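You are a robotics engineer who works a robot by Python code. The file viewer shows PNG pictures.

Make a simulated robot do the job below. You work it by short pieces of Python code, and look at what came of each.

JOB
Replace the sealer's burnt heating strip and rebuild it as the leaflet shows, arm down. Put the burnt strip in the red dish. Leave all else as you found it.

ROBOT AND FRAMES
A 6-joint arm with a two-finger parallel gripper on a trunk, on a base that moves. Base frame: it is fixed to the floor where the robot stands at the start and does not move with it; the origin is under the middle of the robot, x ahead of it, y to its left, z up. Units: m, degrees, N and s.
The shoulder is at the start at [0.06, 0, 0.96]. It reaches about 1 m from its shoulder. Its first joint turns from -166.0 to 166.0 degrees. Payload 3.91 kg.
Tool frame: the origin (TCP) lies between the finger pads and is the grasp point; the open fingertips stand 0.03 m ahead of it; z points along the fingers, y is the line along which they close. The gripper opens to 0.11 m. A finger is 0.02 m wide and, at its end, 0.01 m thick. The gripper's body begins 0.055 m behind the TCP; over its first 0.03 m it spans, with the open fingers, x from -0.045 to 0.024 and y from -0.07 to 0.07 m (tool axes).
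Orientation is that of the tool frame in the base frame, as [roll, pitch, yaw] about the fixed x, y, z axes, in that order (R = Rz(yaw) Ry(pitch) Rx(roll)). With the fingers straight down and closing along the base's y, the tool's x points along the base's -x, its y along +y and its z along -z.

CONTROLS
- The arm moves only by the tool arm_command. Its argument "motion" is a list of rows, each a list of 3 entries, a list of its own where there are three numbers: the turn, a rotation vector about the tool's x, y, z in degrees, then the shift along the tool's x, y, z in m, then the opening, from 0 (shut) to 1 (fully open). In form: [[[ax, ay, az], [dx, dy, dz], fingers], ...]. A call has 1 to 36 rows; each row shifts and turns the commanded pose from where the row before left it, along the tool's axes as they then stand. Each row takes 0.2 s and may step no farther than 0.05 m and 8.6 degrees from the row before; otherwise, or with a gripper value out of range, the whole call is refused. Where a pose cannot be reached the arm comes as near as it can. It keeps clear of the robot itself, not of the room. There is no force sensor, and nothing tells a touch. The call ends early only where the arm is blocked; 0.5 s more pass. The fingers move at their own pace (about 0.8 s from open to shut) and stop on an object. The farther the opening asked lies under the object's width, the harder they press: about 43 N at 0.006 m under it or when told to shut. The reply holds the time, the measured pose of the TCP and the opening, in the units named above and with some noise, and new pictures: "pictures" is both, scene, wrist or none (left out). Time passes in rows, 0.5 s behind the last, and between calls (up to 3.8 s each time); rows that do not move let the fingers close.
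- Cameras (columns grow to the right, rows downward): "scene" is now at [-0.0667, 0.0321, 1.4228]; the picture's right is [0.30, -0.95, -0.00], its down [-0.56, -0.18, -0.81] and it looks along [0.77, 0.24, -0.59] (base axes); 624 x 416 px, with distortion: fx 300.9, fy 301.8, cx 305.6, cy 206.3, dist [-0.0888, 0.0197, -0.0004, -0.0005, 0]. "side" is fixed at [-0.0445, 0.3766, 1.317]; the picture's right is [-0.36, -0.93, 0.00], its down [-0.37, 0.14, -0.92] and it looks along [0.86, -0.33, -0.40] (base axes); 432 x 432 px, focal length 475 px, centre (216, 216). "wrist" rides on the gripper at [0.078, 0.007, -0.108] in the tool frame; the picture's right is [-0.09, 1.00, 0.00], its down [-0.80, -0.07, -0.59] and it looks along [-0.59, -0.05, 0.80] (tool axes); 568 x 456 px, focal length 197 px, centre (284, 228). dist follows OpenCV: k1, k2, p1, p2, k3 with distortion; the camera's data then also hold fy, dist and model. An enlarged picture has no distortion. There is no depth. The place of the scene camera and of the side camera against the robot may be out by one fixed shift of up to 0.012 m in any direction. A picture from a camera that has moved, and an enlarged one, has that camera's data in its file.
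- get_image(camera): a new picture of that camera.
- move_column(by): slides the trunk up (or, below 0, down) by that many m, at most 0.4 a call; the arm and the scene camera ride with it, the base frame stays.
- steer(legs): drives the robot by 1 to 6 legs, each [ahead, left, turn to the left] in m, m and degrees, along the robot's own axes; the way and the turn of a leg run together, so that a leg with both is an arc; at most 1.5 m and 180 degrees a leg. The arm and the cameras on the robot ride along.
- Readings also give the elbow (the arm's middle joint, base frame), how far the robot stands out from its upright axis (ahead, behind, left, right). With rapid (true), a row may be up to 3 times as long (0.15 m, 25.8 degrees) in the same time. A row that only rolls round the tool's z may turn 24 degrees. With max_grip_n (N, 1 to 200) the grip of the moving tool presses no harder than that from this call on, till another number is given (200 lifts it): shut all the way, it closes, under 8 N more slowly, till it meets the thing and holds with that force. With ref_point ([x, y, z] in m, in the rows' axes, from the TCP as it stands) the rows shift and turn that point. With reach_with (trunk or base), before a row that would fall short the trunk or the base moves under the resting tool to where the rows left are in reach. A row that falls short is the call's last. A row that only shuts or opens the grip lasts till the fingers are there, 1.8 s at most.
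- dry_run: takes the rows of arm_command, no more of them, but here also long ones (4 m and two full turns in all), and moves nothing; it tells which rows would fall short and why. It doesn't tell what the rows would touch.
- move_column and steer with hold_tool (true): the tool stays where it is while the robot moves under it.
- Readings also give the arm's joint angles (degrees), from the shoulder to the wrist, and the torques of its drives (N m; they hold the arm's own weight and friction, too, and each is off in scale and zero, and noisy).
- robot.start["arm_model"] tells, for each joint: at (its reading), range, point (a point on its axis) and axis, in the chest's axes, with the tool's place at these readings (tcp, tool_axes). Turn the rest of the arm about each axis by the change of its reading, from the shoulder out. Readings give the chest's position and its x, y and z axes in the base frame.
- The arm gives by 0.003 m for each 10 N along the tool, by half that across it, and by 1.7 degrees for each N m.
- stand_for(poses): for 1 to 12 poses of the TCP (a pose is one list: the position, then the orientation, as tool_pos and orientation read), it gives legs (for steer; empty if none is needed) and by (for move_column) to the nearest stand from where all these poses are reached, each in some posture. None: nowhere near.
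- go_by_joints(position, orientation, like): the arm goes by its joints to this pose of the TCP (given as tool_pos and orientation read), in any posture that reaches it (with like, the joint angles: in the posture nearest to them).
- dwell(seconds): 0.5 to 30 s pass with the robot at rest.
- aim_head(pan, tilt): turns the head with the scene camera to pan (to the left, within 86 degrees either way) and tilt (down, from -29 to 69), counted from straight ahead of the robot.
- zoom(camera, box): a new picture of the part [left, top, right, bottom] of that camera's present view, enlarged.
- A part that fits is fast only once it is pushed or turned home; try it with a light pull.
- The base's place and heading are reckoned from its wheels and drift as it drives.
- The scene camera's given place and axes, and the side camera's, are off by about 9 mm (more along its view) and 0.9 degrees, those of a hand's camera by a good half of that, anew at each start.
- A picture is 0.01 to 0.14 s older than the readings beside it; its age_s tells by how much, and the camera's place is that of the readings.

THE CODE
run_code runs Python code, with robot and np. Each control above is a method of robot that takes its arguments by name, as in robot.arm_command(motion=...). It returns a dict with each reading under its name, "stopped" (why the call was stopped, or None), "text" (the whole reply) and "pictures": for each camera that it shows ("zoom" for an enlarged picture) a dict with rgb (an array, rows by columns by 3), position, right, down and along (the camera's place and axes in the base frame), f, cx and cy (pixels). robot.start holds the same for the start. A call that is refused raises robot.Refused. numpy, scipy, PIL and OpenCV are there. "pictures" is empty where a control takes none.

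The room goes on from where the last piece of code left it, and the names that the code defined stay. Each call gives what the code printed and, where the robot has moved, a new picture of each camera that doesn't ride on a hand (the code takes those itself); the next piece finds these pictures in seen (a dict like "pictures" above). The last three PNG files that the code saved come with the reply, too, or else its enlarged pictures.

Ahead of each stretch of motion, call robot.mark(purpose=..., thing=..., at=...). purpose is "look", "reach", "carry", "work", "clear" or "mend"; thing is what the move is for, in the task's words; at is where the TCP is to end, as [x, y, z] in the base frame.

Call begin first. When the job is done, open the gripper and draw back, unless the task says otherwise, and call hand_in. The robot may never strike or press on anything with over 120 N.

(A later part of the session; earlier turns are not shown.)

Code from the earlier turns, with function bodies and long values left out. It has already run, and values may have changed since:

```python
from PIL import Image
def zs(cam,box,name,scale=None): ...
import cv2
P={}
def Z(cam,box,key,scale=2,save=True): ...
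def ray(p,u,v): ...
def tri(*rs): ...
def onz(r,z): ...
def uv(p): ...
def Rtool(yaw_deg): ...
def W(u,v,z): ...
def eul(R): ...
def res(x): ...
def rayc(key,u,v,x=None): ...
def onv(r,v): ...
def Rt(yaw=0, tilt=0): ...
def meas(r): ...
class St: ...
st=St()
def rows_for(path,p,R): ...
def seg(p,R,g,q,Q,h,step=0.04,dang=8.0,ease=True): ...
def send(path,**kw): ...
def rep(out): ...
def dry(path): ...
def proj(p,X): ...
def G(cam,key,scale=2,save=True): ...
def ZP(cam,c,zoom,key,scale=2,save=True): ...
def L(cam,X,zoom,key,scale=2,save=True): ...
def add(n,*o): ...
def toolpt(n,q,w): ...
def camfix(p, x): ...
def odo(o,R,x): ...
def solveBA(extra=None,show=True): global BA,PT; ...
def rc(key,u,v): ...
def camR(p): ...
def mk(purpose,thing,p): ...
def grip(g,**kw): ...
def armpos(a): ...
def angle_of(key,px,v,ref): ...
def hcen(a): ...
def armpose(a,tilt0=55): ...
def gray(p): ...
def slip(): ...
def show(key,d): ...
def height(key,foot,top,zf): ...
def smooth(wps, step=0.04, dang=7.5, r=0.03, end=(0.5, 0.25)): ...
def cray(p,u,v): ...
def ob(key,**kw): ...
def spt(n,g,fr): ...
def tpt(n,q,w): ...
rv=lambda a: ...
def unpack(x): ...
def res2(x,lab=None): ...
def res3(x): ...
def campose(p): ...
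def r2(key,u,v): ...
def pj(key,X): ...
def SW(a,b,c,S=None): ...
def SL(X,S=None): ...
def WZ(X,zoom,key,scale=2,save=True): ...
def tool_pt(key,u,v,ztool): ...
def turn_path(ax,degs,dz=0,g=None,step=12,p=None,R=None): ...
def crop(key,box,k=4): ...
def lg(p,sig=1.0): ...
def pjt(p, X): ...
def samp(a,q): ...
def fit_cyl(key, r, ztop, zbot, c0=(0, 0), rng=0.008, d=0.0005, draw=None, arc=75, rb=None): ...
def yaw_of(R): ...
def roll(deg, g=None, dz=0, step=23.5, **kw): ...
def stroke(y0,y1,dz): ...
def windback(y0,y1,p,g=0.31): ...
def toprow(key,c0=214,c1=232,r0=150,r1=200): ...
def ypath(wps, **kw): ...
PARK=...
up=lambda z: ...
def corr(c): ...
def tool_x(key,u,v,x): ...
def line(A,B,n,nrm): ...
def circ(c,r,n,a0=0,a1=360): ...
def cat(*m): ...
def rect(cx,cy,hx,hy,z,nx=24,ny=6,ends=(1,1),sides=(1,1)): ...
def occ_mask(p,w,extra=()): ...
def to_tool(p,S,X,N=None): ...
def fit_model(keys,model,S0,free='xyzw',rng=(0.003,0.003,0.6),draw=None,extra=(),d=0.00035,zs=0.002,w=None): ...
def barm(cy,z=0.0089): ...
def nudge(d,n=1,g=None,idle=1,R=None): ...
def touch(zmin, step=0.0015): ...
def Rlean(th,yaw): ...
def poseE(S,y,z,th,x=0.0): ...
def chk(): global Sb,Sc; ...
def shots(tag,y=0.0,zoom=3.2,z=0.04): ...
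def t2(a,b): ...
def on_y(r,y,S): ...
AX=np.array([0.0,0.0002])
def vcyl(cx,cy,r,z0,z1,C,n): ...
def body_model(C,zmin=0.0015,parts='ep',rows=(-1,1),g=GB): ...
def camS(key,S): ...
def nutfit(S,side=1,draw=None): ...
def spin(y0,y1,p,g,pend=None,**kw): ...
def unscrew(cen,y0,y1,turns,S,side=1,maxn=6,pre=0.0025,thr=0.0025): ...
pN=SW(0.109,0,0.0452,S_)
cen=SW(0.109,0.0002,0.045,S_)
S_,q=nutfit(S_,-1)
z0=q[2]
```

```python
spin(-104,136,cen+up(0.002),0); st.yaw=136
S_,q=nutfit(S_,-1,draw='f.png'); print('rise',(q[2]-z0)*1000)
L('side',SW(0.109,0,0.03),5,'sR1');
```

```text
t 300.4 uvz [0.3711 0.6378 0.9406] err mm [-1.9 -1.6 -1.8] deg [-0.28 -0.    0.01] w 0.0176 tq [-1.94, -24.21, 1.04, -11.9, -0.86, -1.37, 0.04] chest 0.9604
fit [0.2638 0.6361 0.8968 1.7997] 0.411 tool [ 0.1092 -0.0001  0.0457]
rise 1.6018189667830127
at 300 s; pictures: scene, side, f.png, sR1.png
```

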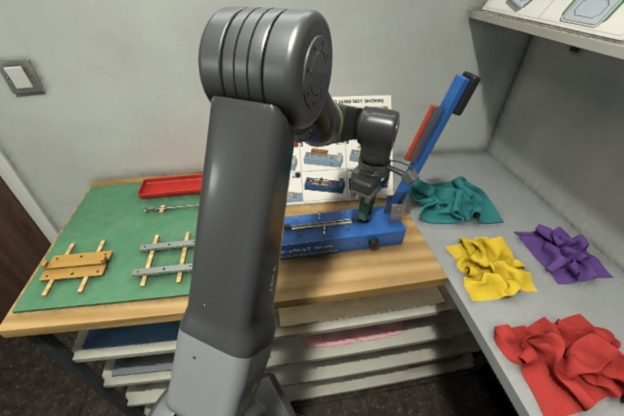

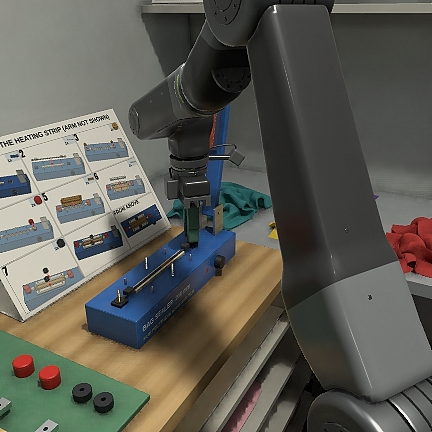

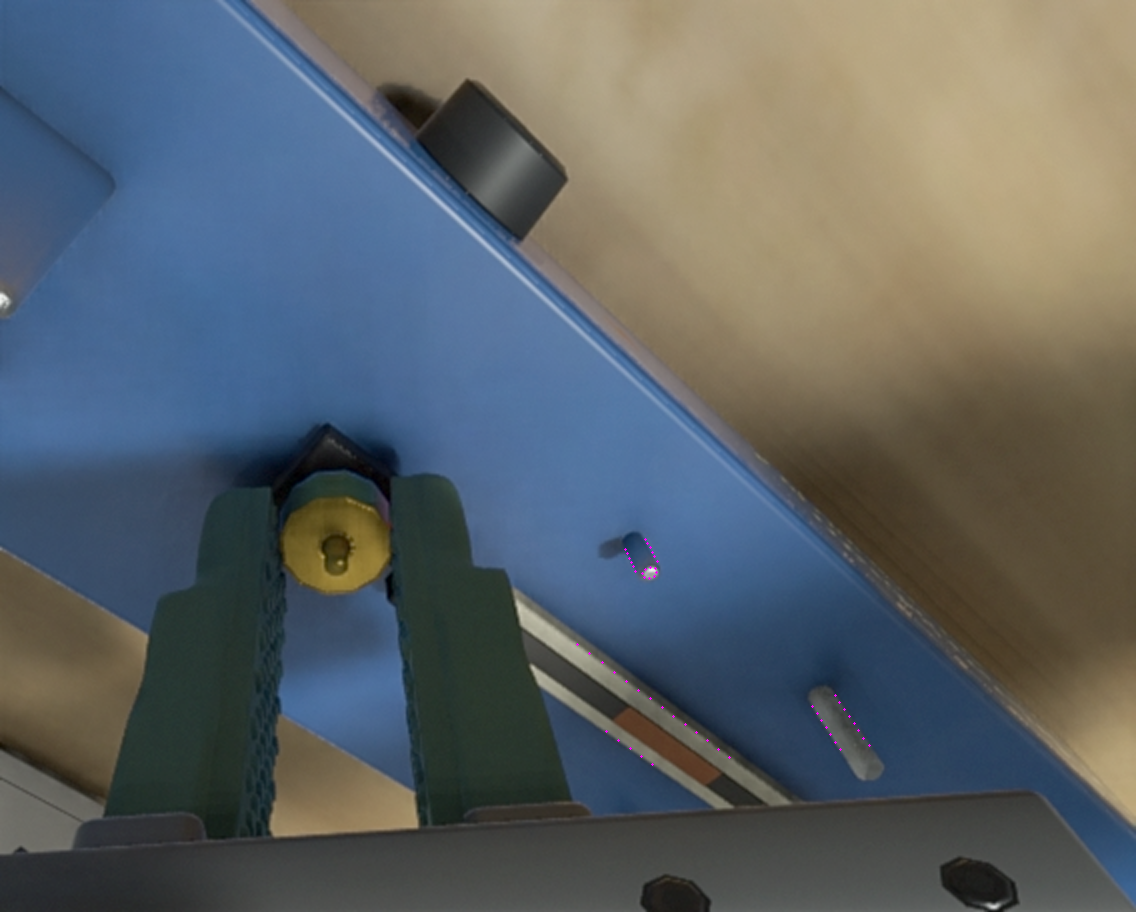

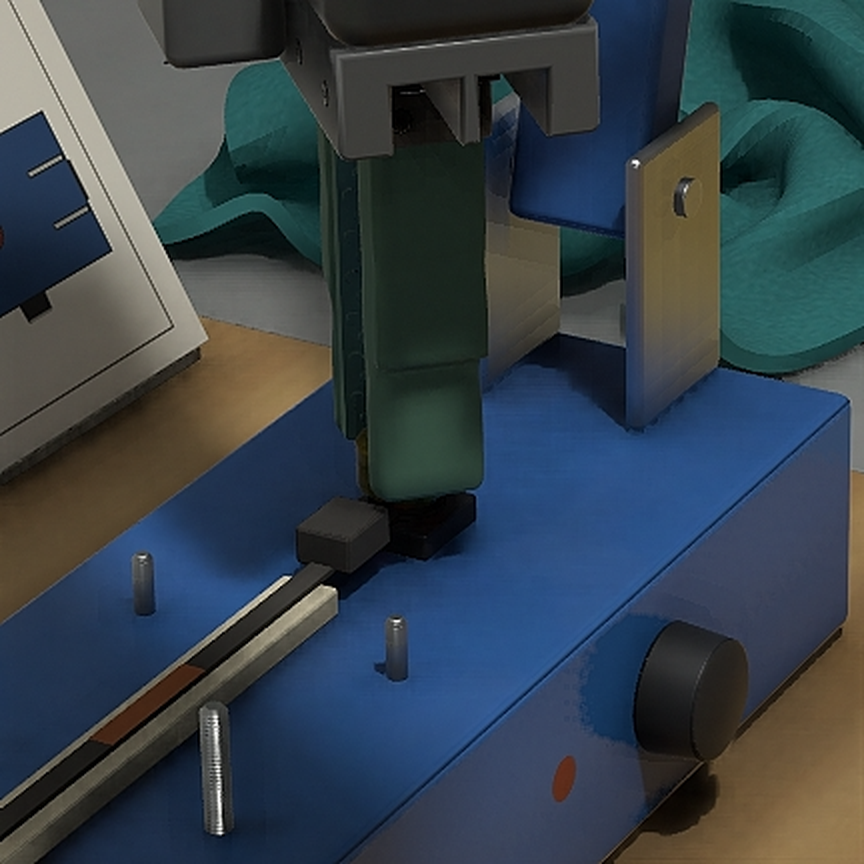

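```python
cen=cen+up(0.0004)
cen,turns,S_=unscrew(cen,-104,136,240,S_,-1,maxn=3,pre=0.002,thr=0.0035); st.yaw=136
L('side',SW(0.109,0,0.03),6,'sR2');
WZ(st.p+st.R@np.array([0,0,0.035]),5,'nRb');
```

```text
t 301.2 uvz [0.3703 0.6401 0.9424] err mm [-2.7  0.7 -0. ] deg [-0.28 -0.01  0.11] w 0.0275 tq [-0.48, -21.66, 1.09, -8.04, -1.0, -0.09, 0.07] chest 0.9604
t 304.1 uvz [0.37   0.6392 0.9417] err mm [-2.9 -0.2  0.5] deg [-0.34 -0.12 -0.09] w 0.0275 tq [-0.57, -21.54, 1.03, -8.16, -1.16, -0.11, -0.01] chest 0.9604
t 305.4 uvz [0.3713 0.6383 0.9409] err mm [-1.6 -1.1 -0.3] deg [-0.34 -0.12 -0.09] w 0.0178 tq [-2.04, -21.19, 0.97, -9.45, -0.79, -0.28, 0.06] chest 0.9604
fit [0.2639 0.6372 0.8964 1.2554] 0.4 tool [ 0.1091 -0.0003  0.0448]
t 308.2 uvz [0.3712 0.6385 0.9422] err mm [-1.7 -0.9 -1. ] deg [-0.42 -0.01 -0.49] w 0.0176 tq [-2.99, -23.9, 0.92, -11.4, -0.27, -0.7, 0.04] chest 0.9602
fit [0.2644 0.636  0.8973 1.6507] 0.401 tool [0.1086 0.0002 0.0458]
== turned 480 rise 1.07
t 309.0 uvz [0.3691 0.64   0.9431] err mm [-3.8  0.6 -0.1] deg [-0.    0.   -0.29] w 0.0274 tq [0.04, -21.31, 0.97, -8.5, -0.99, 0.01, 0.0] chest 0.9601
t 311.8 uvz [0.3698 0.6392 0.9412] err mm [-3.2 -0.2 -0.3] deg [-0.36 -0.22 -0.09] w 0.0274 tq [-0.54, -21.6, 1.01, -8.12, -1.15, -0.11, 0.03] chest 0.9601
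t 313.1 uvz [0.3709 0.6391 0.9422] err mm [-2.1 -0.2  0.7] deg [-0.07 -0.29 -0.19] w 0.0176 tq [-1.19, -21.94, 0.99, -7.65, -0.64, 0.23, 0.02] chest 0.9601
fit [0.2635 0.6358 0.8961 1.4053] 0.395 tool [0.1095 0.0009 0.0454]
t 315.9 uvz [0.3719 0.637  0.9425] err mm [-1.1 -2.4 -1. ] deg [-0.5   0.06  0.01] w 0.0178 tq [-2.12, -23.7, 0.95, -10.99, -0.72, -1.08, 0.03] chest 0.9601
fit [0.2639 0.6369 0.8963 1.4676] 0.405 tool [ 0.1091 -0.0003  0.0472]
== turned 720 rise 1.79
t 316.6 uvz [0.3715 0.6395 0.9449] err mm [-1.5  0.2  1.4] deg [-0.21  0.07  0.11] w 0.0276 tq [0.03, -21.62, 1.01, -8.08, -1.0, -0.09, 0.07] chest 0.9601
t 319.7 uvz [0.3719 0.6396 0.9404] err mm [-1.   0.2 -1.4] deg [-0.1   0.02 -0.39] w 0.0276 tq [-0.63, -21.83, 1.04, -8.32, -1.01, -0.05, 0.05] chest 0.9601
t 320.9 uvz [0.3711 0.6391 0.9433] err mm [-1.8 -0.3  1.5] deg [-0.29  0.07  0.01] w 0.0175 tq [-1.16, -20.32, 0.97, -7.18, -0.54, 0.27, 0.07] chest 0.9601
fit [0.2635 0.6361 0.8956 1.1347] 0.394 tool [0.1095 0.0011 0.0462]
t 323.7 uvz [0.3728 0.6375 0.943 ] err mm [-0.1 -1.8 -0.8] deg [-0.35 -0.36 -0.09] w 0.0175 tq [-2.13, -21.8, 0.99, -9.41, -0.23, -0.85, 0.05] chest 0.9601
fit [0.2636 0.637  0.8971 1.513 ] 0.416 tool [ 0.1094 -0.0005  0.0468]
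== turned 960 rise 0.52
at 324 s; pictures: scene, side, sR2.png, nRb.png
```

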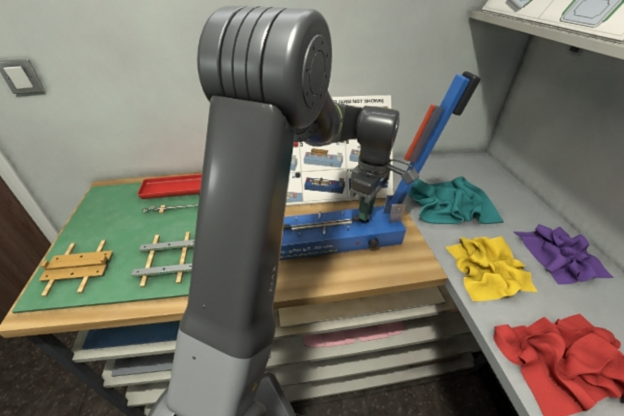

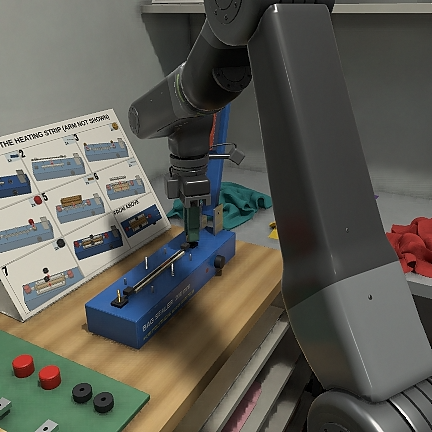

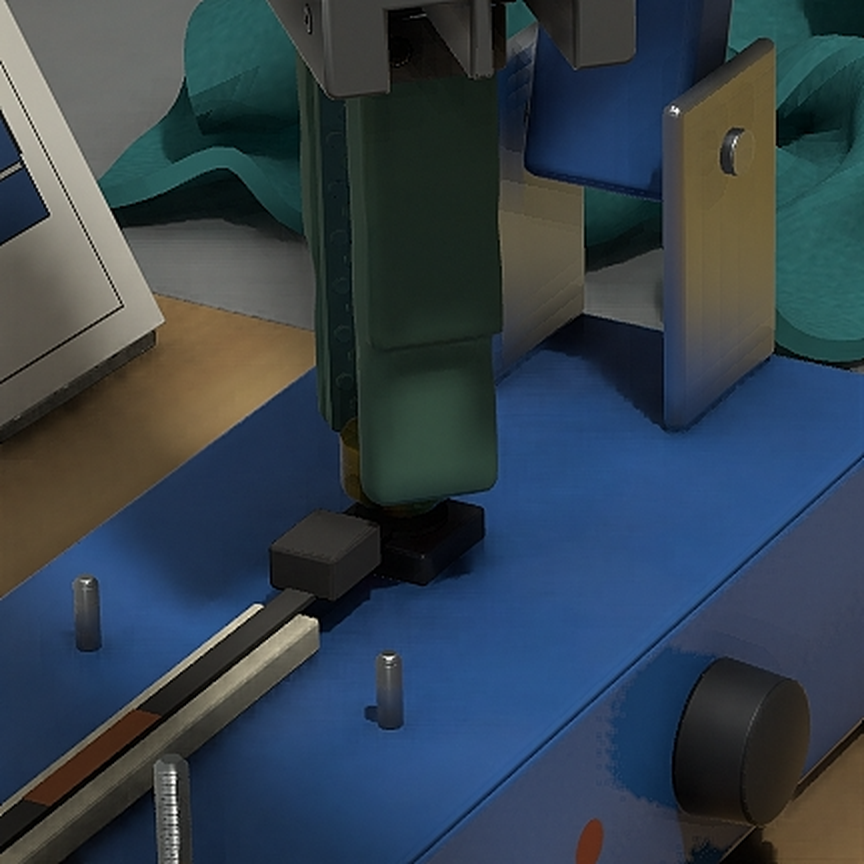

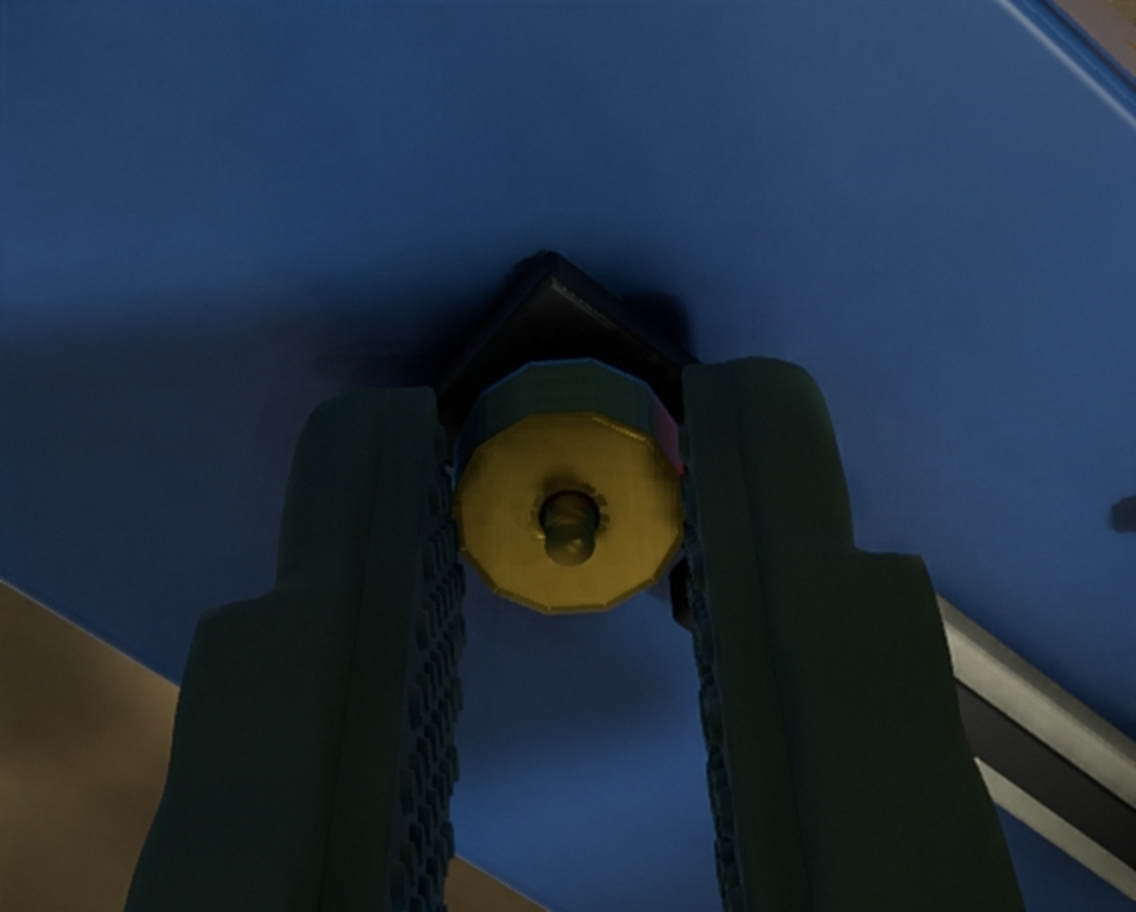

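```python
cen,turns,S_=unscrew(cen,-104,136,turns,S_,-1,maxn=1,pre=0.0035,thr=0.003); st.yaw=136
L('side',SW(0.109,0,0.03),6,'sR3');
WZ(st.p+st.R@np.array([0,0,0.035]),5,'nRc');
```

```text
t 324.4 uvz [0.3717 0.6386 0.9433] err mm [-1.3 -0.7 -0.5] deg [-0.35 -0.08  0.11] w 0.0278 tq [0.07, -21.59, 1.01, -7.95, -1.0, -0.1, 0.08] chest 0.9601
t 327.5 uvz [0.3716 0.64   0.9423] err mm [-1.3  0.6  0.1] deg [0.02 0.1  0.01] w 0.0278 tq [-0.85, -21.53, 1.06, -8.38, -1.03, 0.07, 0.07] chest 0.9601
t 328.6 uvz [0.3715 0.6398 0.9419] err mm [-1.5  0.5 -0.3] deg [-0.17 -0.27 -0.09] w 0.0178 tq [-0.45, -21.21, 0.97, -8.64, -0.75, 0.25, 0.01] chest 0.9601
fit [0.2634 0.6354 0.896  1.3225] 0.398 tool [0.1096 0.0015 0.0461]
t 331.5 uvz [0.3693 0.6385 0.9459] err mm [-3.6 -0.9  0.2] deg [-0.14 -0.14 -0.09] w 0.0035 tq [-0.67, -20.12, 1.05, -7.23, -0.85, 0.09, 0.1] chest 0.9601
fit [0.2658 0.6358 0.8954 1.0159] 0.432 tool [0.1072 0.0016 0.0503]
== turned 1200 rise 4.15
at 332 s; pictures: scene, side, sR3.png, nRc.png
```

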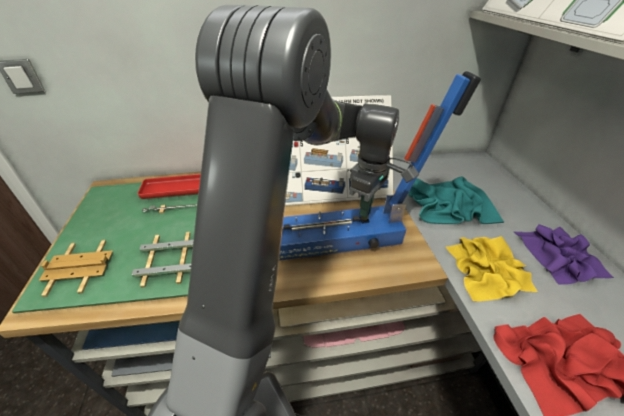

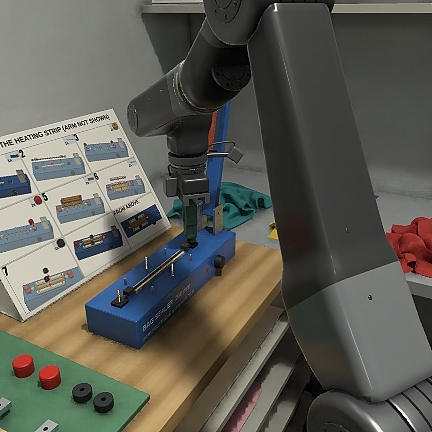

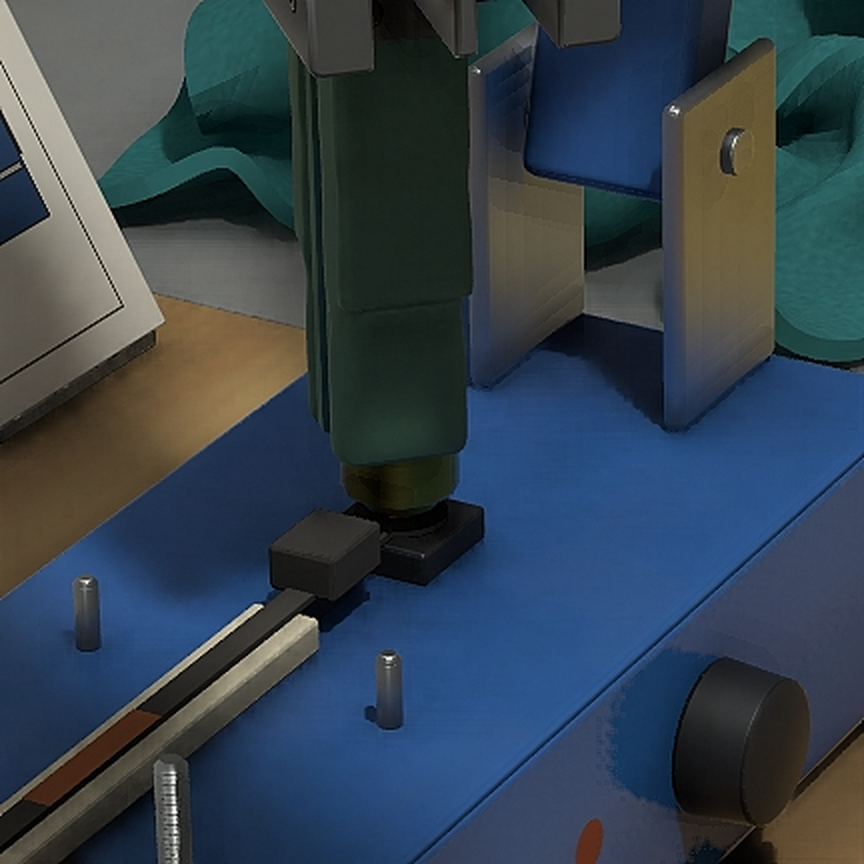

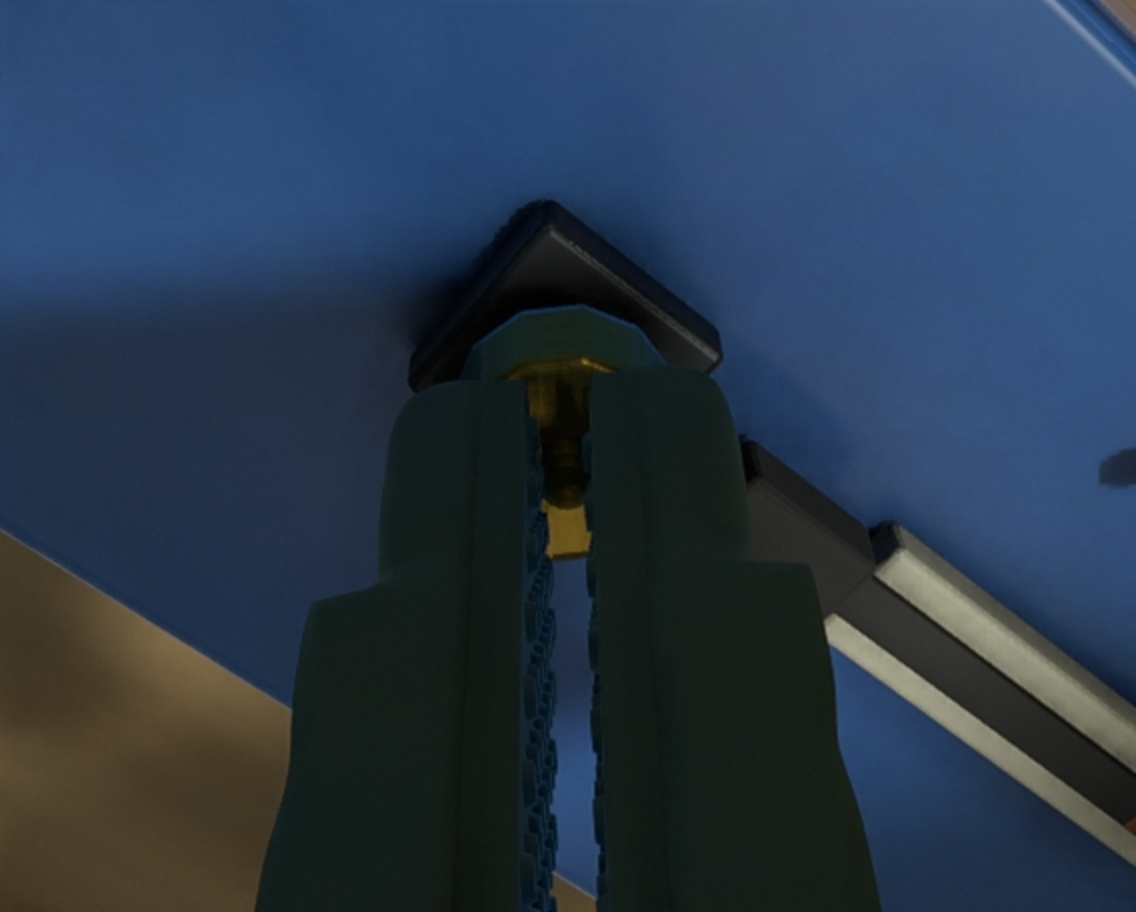

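```python
print(uv(cen))
cen=W(0.3729,0.6388,0.9410)
mk('mend','right brass nut',cen)
grip(0.26); spin(136,-104,cen+up(0.004),0.26,pend=cen); st.yaw=-104
S_,q=nutfit(S_,-1)
WZ(st.p+st.R@np.array([0,0,0.035]),5,'nRd');L('side',SW(0.109,0,0.03),6,'sR4');
```

```text
[0.373  0.6394 0.9422]
t 332.1 uvz [0.3704 0.6404 0.9451] err mm [-2.5  1.1 -0.6] deg [-0.21 -0.07 -0.09] w 0.0286 tq [-0.81, -20.99, 0.96, -8.58, -1.14, -0.03, 0.08] chest 0.96
t 335.2 uvz [0.3702 0.6387 0.9405] err mm [-2.7 -0.1 -0.5] deg [-0.12 -0.07 -0.39] w 0.0286 tq [-0.15, -21.25, 0.99, -8.46, -1.02, 0.03, 0.02] chest 0.9601
fit [0.2655 0.6373 0.8954 1.1744] 0.4 tool [ 0.1074 -0.0007  0.0456]
at 335 s; pictures: scene, side, nRd.png, sR4.png
```

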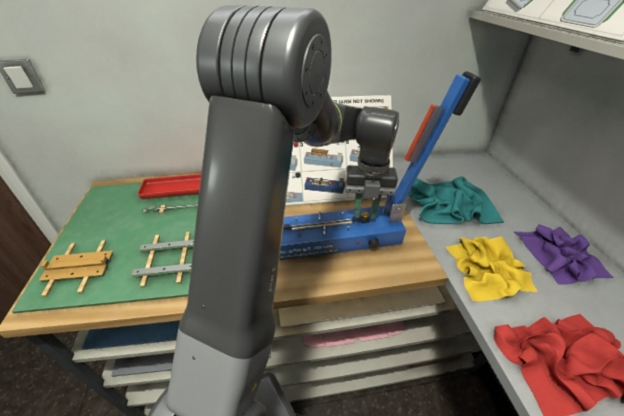

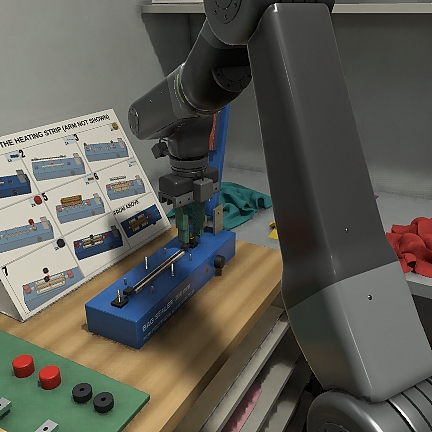

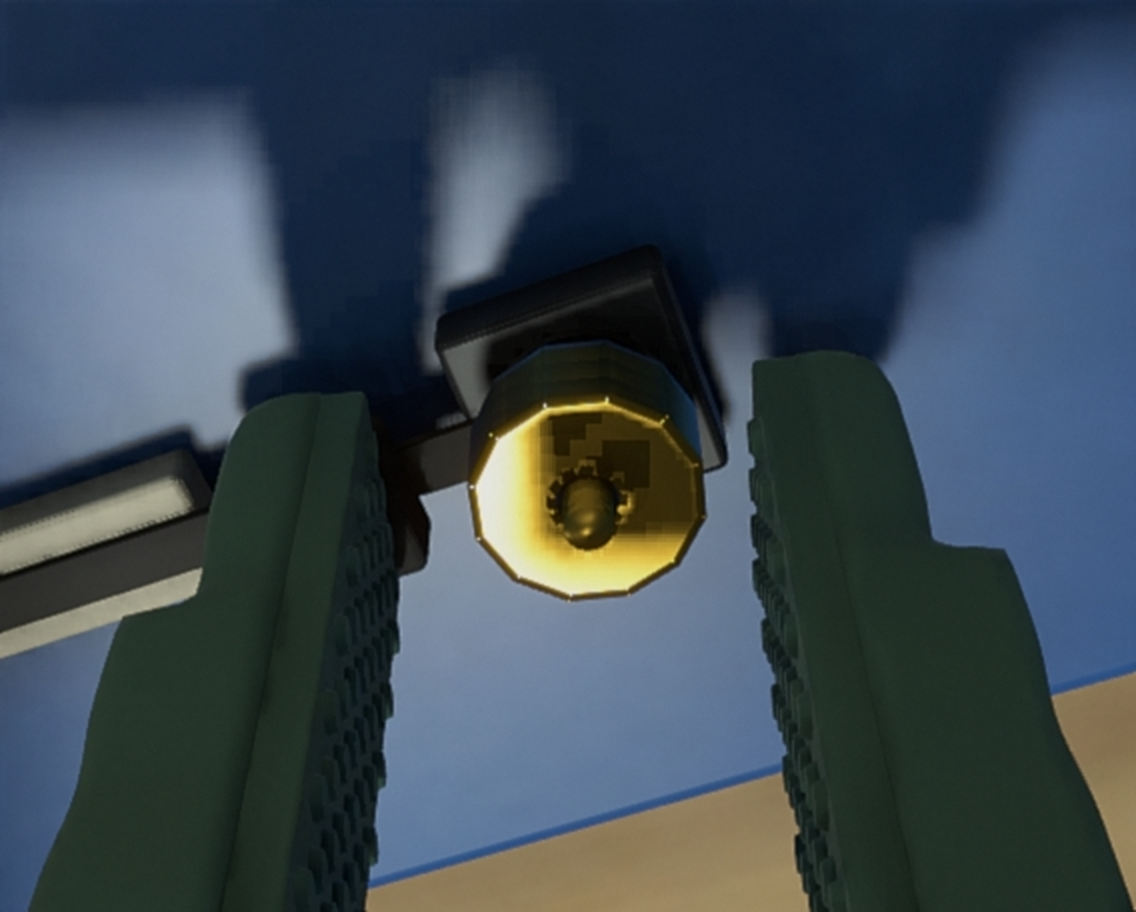

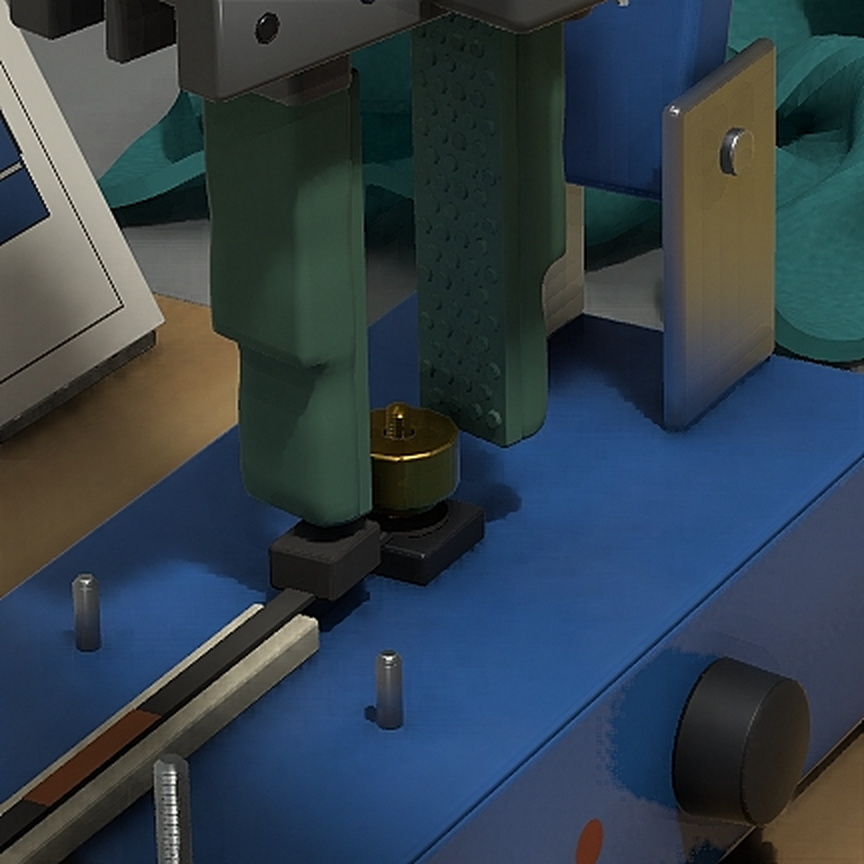

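```python
cen=SW(0.1088,0.0,0.0447,S_); print(uv(cen))
mk('work','right brass nut',cen)
send([(cen,Rt(-104),0.26),(cen,Rt(-104),0)],max_grip_n=24)
S_,q=nutfit(S_,-1); z0=q[2]
if 0.0436<z0<0.0456 and abs(st.last['gripper_width']-0.018)<0.001:
    spin(-104,136,cen+up(0.0022),0); st.yaw=136
    S_,q=nutfit(S_,-1); print('rise',(q[2]-z0)*1000)
WZ(st.p+st.R@np.array([0,0,0.035]),5,'nRe');L('side',SW(0.109,0,0.03),6,'sR5');
```

```text
[0.3742 0.6395 0.9401]
t 336.3 uvz [0.3713 0.6392 0.9407] err mm [-2.9 -0.3  0.6] deg [-0.15  0.24  0.21] w 0.0178 tq [0.85, -21.12, 1.05, -9.2, -1.44, -0.14, -0.02] chest 0.9601
fit [0.2647 0.6367 0.8948 1.1021] 0.406 tool [0.1096 0.0007 0.0453]
t 339.3 uvz [0.373  0.6383 0.9424] err mm [-1.2 -1.2  0.1] deg [-0.29  0.14  0.01] w 0.0177 tq [-1.0, -21.16, 0.91, -10.6, -0.92, -1.1, 0.04] chest 0.9601
fit [0.265  0.6371 0.8955 1.1402] 0.41 tool [0.1093 0.0002 0.0469]
rise 1.5325021749841226
at 339 s; pictures: scene, side, nRe.png, sR5.png
```

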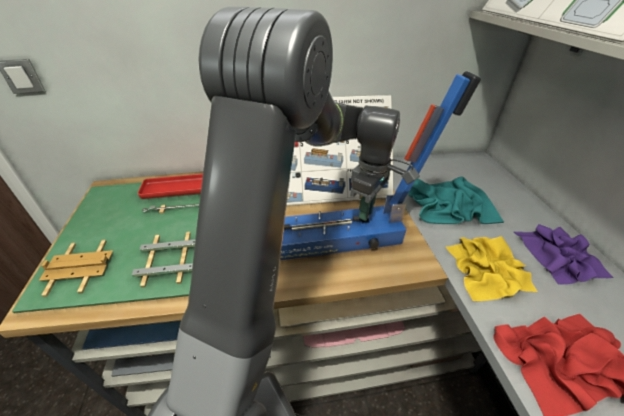

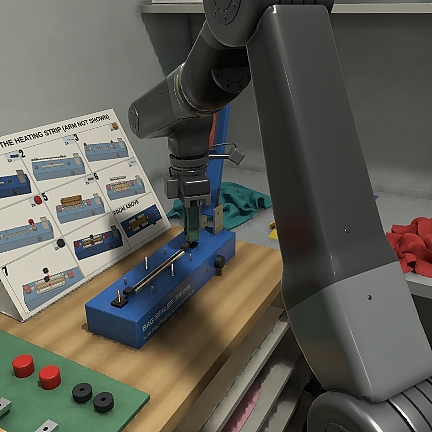

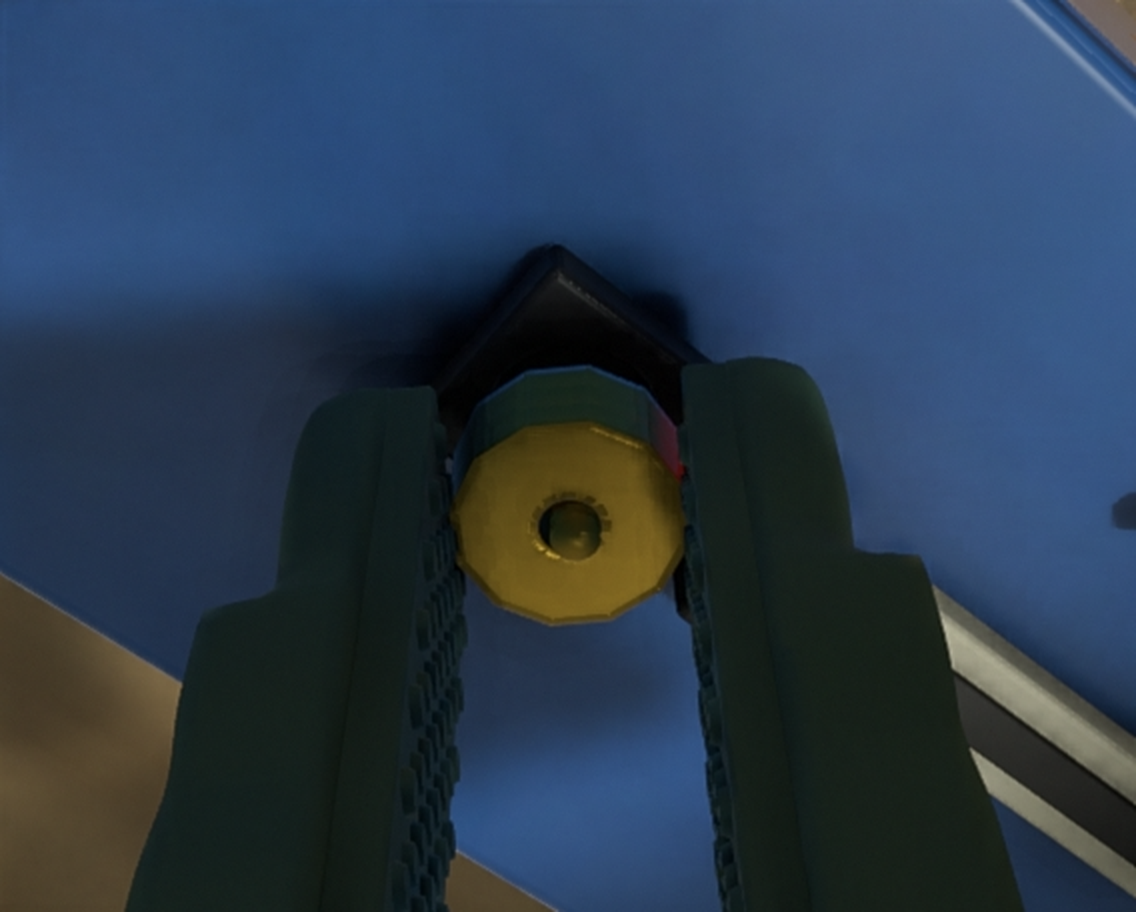

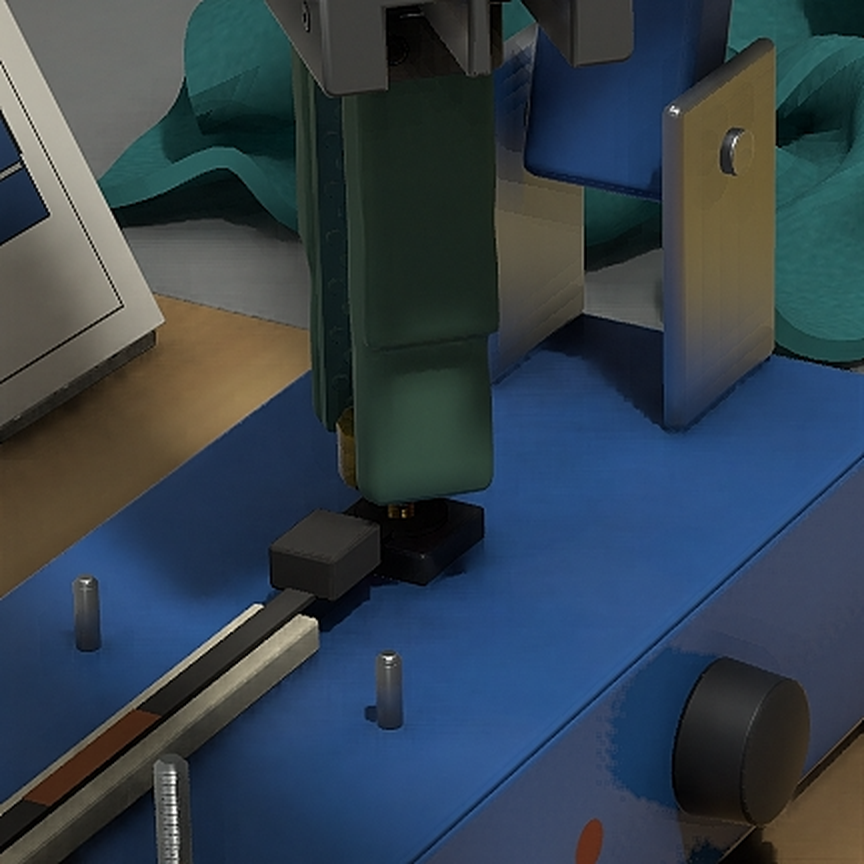

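```python
print(PARK)
pP=W(*PARK['nR'][:2],0.8865) if len(PARK['nR'])<3 else PARK['nR']
mk('carry','right brass nut',pP)
p=st.p.copy()
send([(p+up(z),st.R,0) for z in (0.0015,0.004,0.008,0.013,0.018,0.018)])
WZ(st.p+st.R@np.array([0,0,0.035]),5,'nR_up');L('side',SW(0.109,0,0.03),6,'sR6');
```

```text
{'kF': array([0.4298, 0.3435, 0.    ]), 'kB': array([0.4573, 0.3667, 0.    ]), 'cL': array([0.5001, 0.4028, 0.    ]), 'cR': array([0.5383, 0.4351, 0.    ]), 'nL': array([0.5444, 0.4992, 0.    ]), 'nR': array([0.5754, 0.4625, 0.    ])}
t 340.6 uvz [0.3721 0.6395 0.9618] err mm [-2.1  0.   1.5] deg [-0.07  0.07  0.01] w 0.0177 tq [-0.72, -21.01, 1.05, -8.7, -1.09, 0.06, 0.07] chest 0.9601
at 341 s; pictures: scene, side, nR_up.png, sR6.png
```

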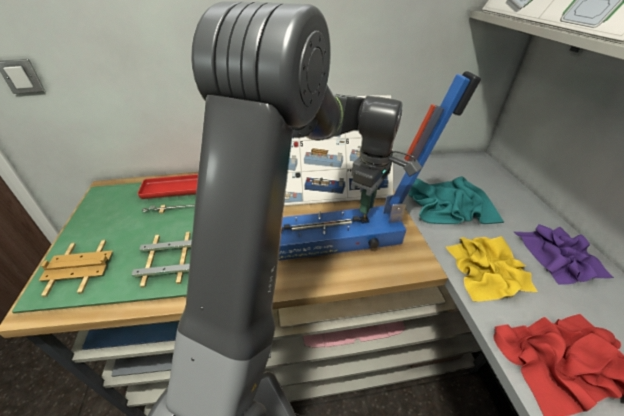

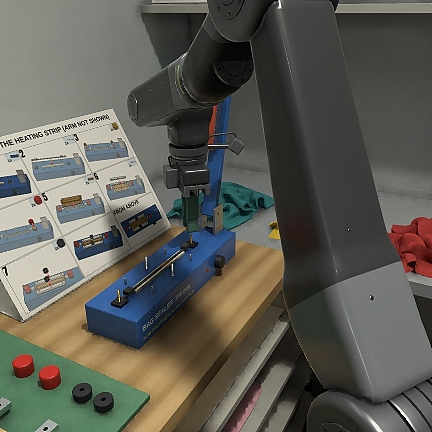

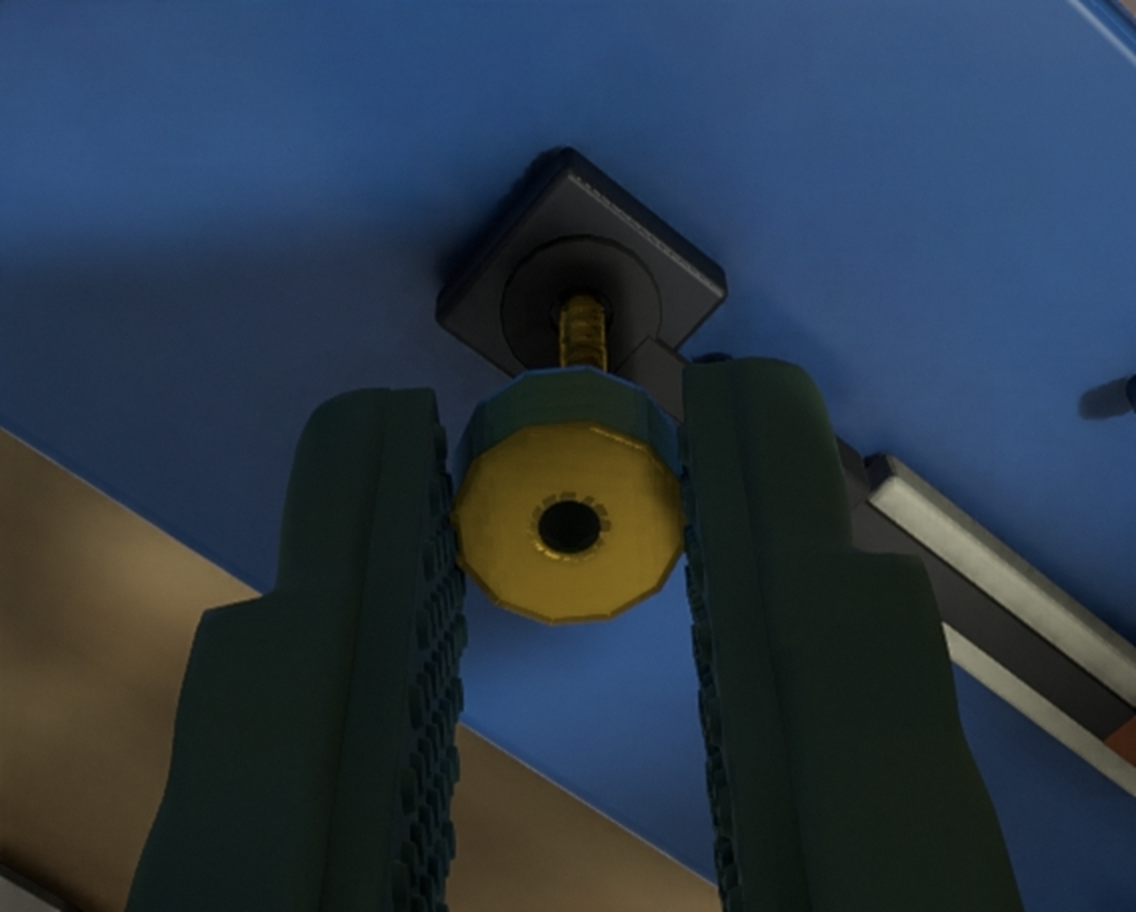

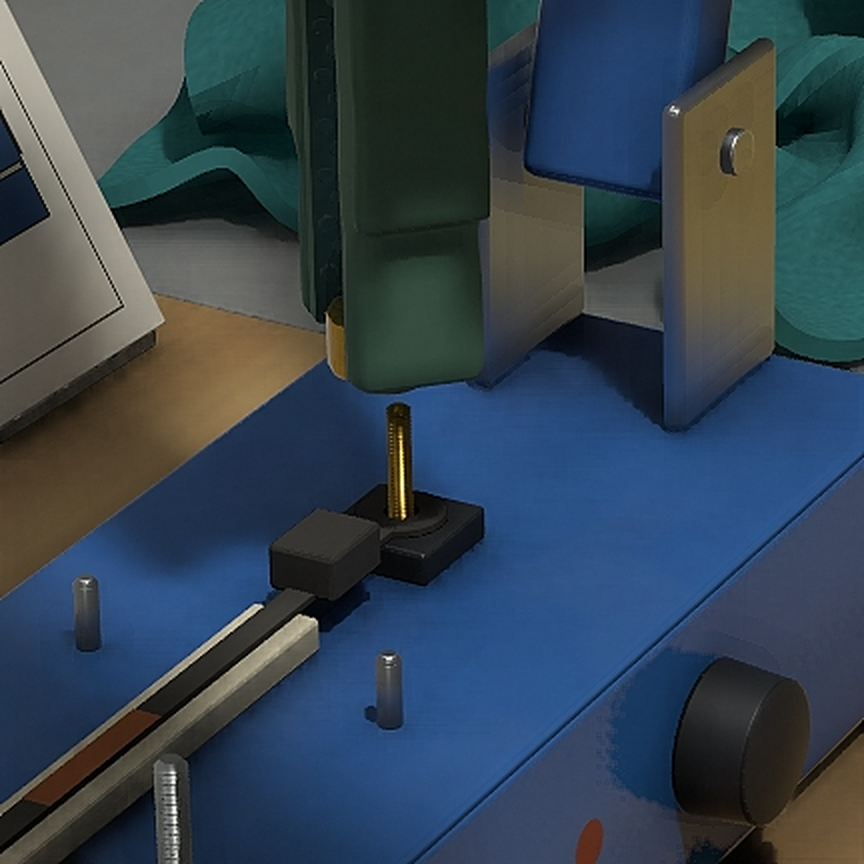

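```python
for k in ('nL_up','nR_up'):
    r=[(round(z,4),)+tuple(np.round(np.r_[fit_cyl(k,0.0091,z,z+0.010,rng=0.004)[0],fit_cyl(k,0.0091,z,z+0.010,rng=0.004)[1]],4)) for z in np.arange(0.020,0.0301,0.001)]
    print(k); [print(x) for x in r]
a=[cv2.resize(P[k]['rgb'],None,fx=1.2,fy=1.2) for k in ('nL_up','nR_up')]
print(P['nL_up']['f'],P['nR_up']['f'])
Image.fromarray(np.hstack(a)).save('c.png')
```

```text
nL_up
(np.float64(0.02), np.float64(-0.0007), np.float64(-0.0002), np.float64(0.4603))
(np.float64(0.021), np.float64(-0.0012), np.float64(-0.0003), np.float64(0.4562))
(np.float64(0.022), np.float64(-0.0017), np.float64(-0.0003), np.float64(0.4514))
(np.float64(0.023), np.float64(0.0044), np.float64(0.0006), np.float64(0.4653))
(np.float64(0.024), np.float64(0.0026), np.float64(0.0001), np.float64(0.4898))
(np.float64(0.025), np.float64(0.0019), np.float64(0.0001), np.float64(0.5406))
(np.float64(0.026), np.float64(0.0013), np.float64(0.0001), np.float64(0.586))
(np.float64(0.027), np.float64(0.0007), np.float64(0.0001), np.float64(0.6156))
(np.float64(0.028), np.float64(0.0001), np.float64(0.0), np.float64(0.6317))
(np.float64(0.029), np.float64(-0.0005), np.float64(-0.0001), np.float64(0.6387))
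(np.float64(0.03), np.float64(-0.0012), np.float64(-0.0001), np.float64(0.6367))
nR_up
(np.float64(0.02), np.float64(0.0025), np.float64(0.0006), np.float64(0.3921))
(np.float64(0.021), np.float64(0.0014), np.float64(0.0003), np.float64(0.4232))
(np.float64(0.022), np.float64(0.0009), np.float64(0.0002), np.float64(0.4567))
(np.float64(0.023), np.float64(0.0003), np.float64(0.0001), np.float64(0.4853))
(np.float64(0.024), np.float64(-0.0003), np.float64(0.0001), np.float64(0.5047))
(np.float64(0.025), np.float64(-0.0009), np.float64(0.0), np.float64(0.5147))
(np.float64(0.026), np.float64(-0.0015), np.float64(0.0), np.float64(0.5149))
(np.float64(0.027), np.float64(-0.0021), np.float64(-0.0001), np.float64(0.5072))
(np.float64(0.028), np.float64(-0.0027), np.float64(-0.0001), np.float64(0.493))
(np.float64(0.029), np.float64(-0.0032), np.float64(-0.0001), np.float64(0.4742))
(np.float64(0.03), np.float64(-0.0036), np.float64(0.0), np.float64(0.4563))
1183.5 982.8
at 341 s; pictures: c.png
```

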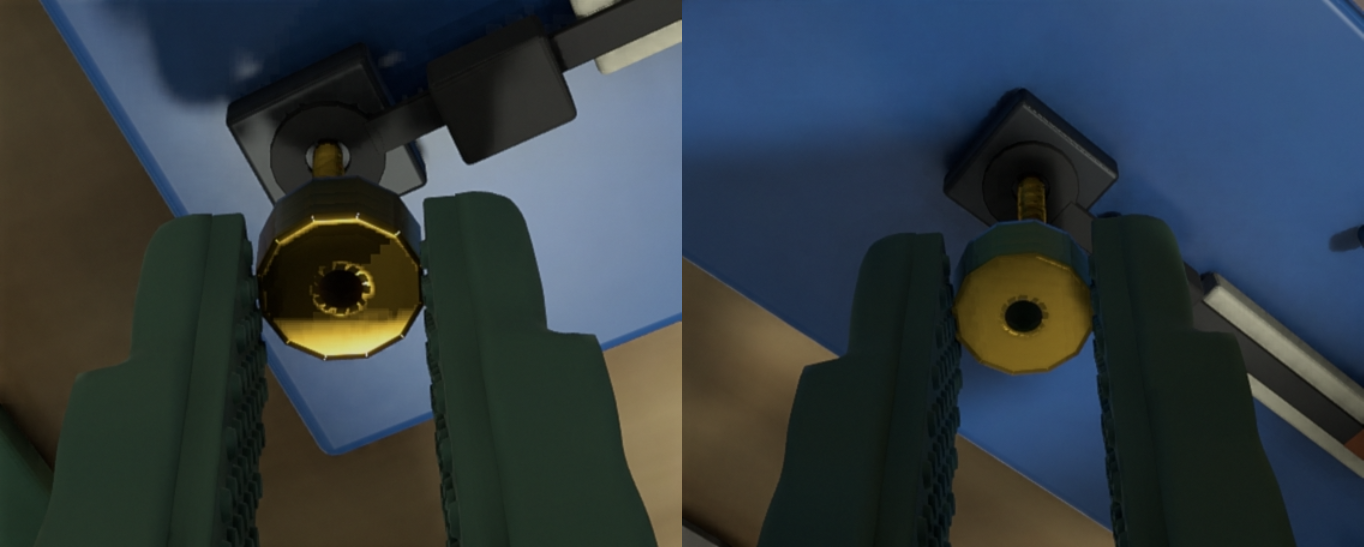

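```python
pP=PARK['nR']+up(0.882)
mk('carry','right brass nut',pP)
path=ypath([(W(0.35,0.64,0.972),130,0),(W(0.08,0.70,0.965),96,0),(PARK['nR']+up(0.93),90,0),(PARK['nR']+up(0.889),90,0)],r=[0.02,0.05,0.02])
path+=[(PARK['nR']+up(0.8855),Rt(90),0),(PARK['nR']+up(0.8845),Rt(90),0)]
print(len(path)); send(path)
print(touch(0.879)); print(uv(st.p))
WZ(st.p+st.R@np.array([0,0,0.035]),5,'pk_nR0');
```

```text
16
t 344.0 uvz [0.0155 0.738  0.8853] err mm [-2.5  0.   0.8] deg [-0.1  -0.2  -0.19] w 0.0177 tq [-2.07, -16.83, 0.94, -6.1, -0.09, -0.28, 0.05] chest 0.9604
t 344.4 uvz [0.0154 0.7381 0.8853] err mm [-2.6  0.1  2.3] deg [-0.2  -0.2  -0.19] w 0.0177 tq [-1.24, -15.88, 0.98, -6.55, -0.04, -1.06, -0.02] chest 0.9604
t 345.0 uvz [0.0155 0.7383 0.8848] err mm [-2.5  0.3  3.3] deg [-0.2   0.   -0.19] w 0.0178 tq [-0.45, -14.89, 0.98, -5.13, -0.33, -0.89, 0.04] chest 0.9604
t 345.5 uvz [0.0153 0.7377 0.8847] err mm [-2.7 -0.3  4.7] deg [-0.2   0.   -0.19] w 0.0178 tq [-0.14, -14.59, 0.95, -5.49, -0.36, -0.76, -0.01] chest 0.9603
False
[0.018 0.738 0.88 ]
at 346 s; pictures: scene, side, pk_nR0.png
```

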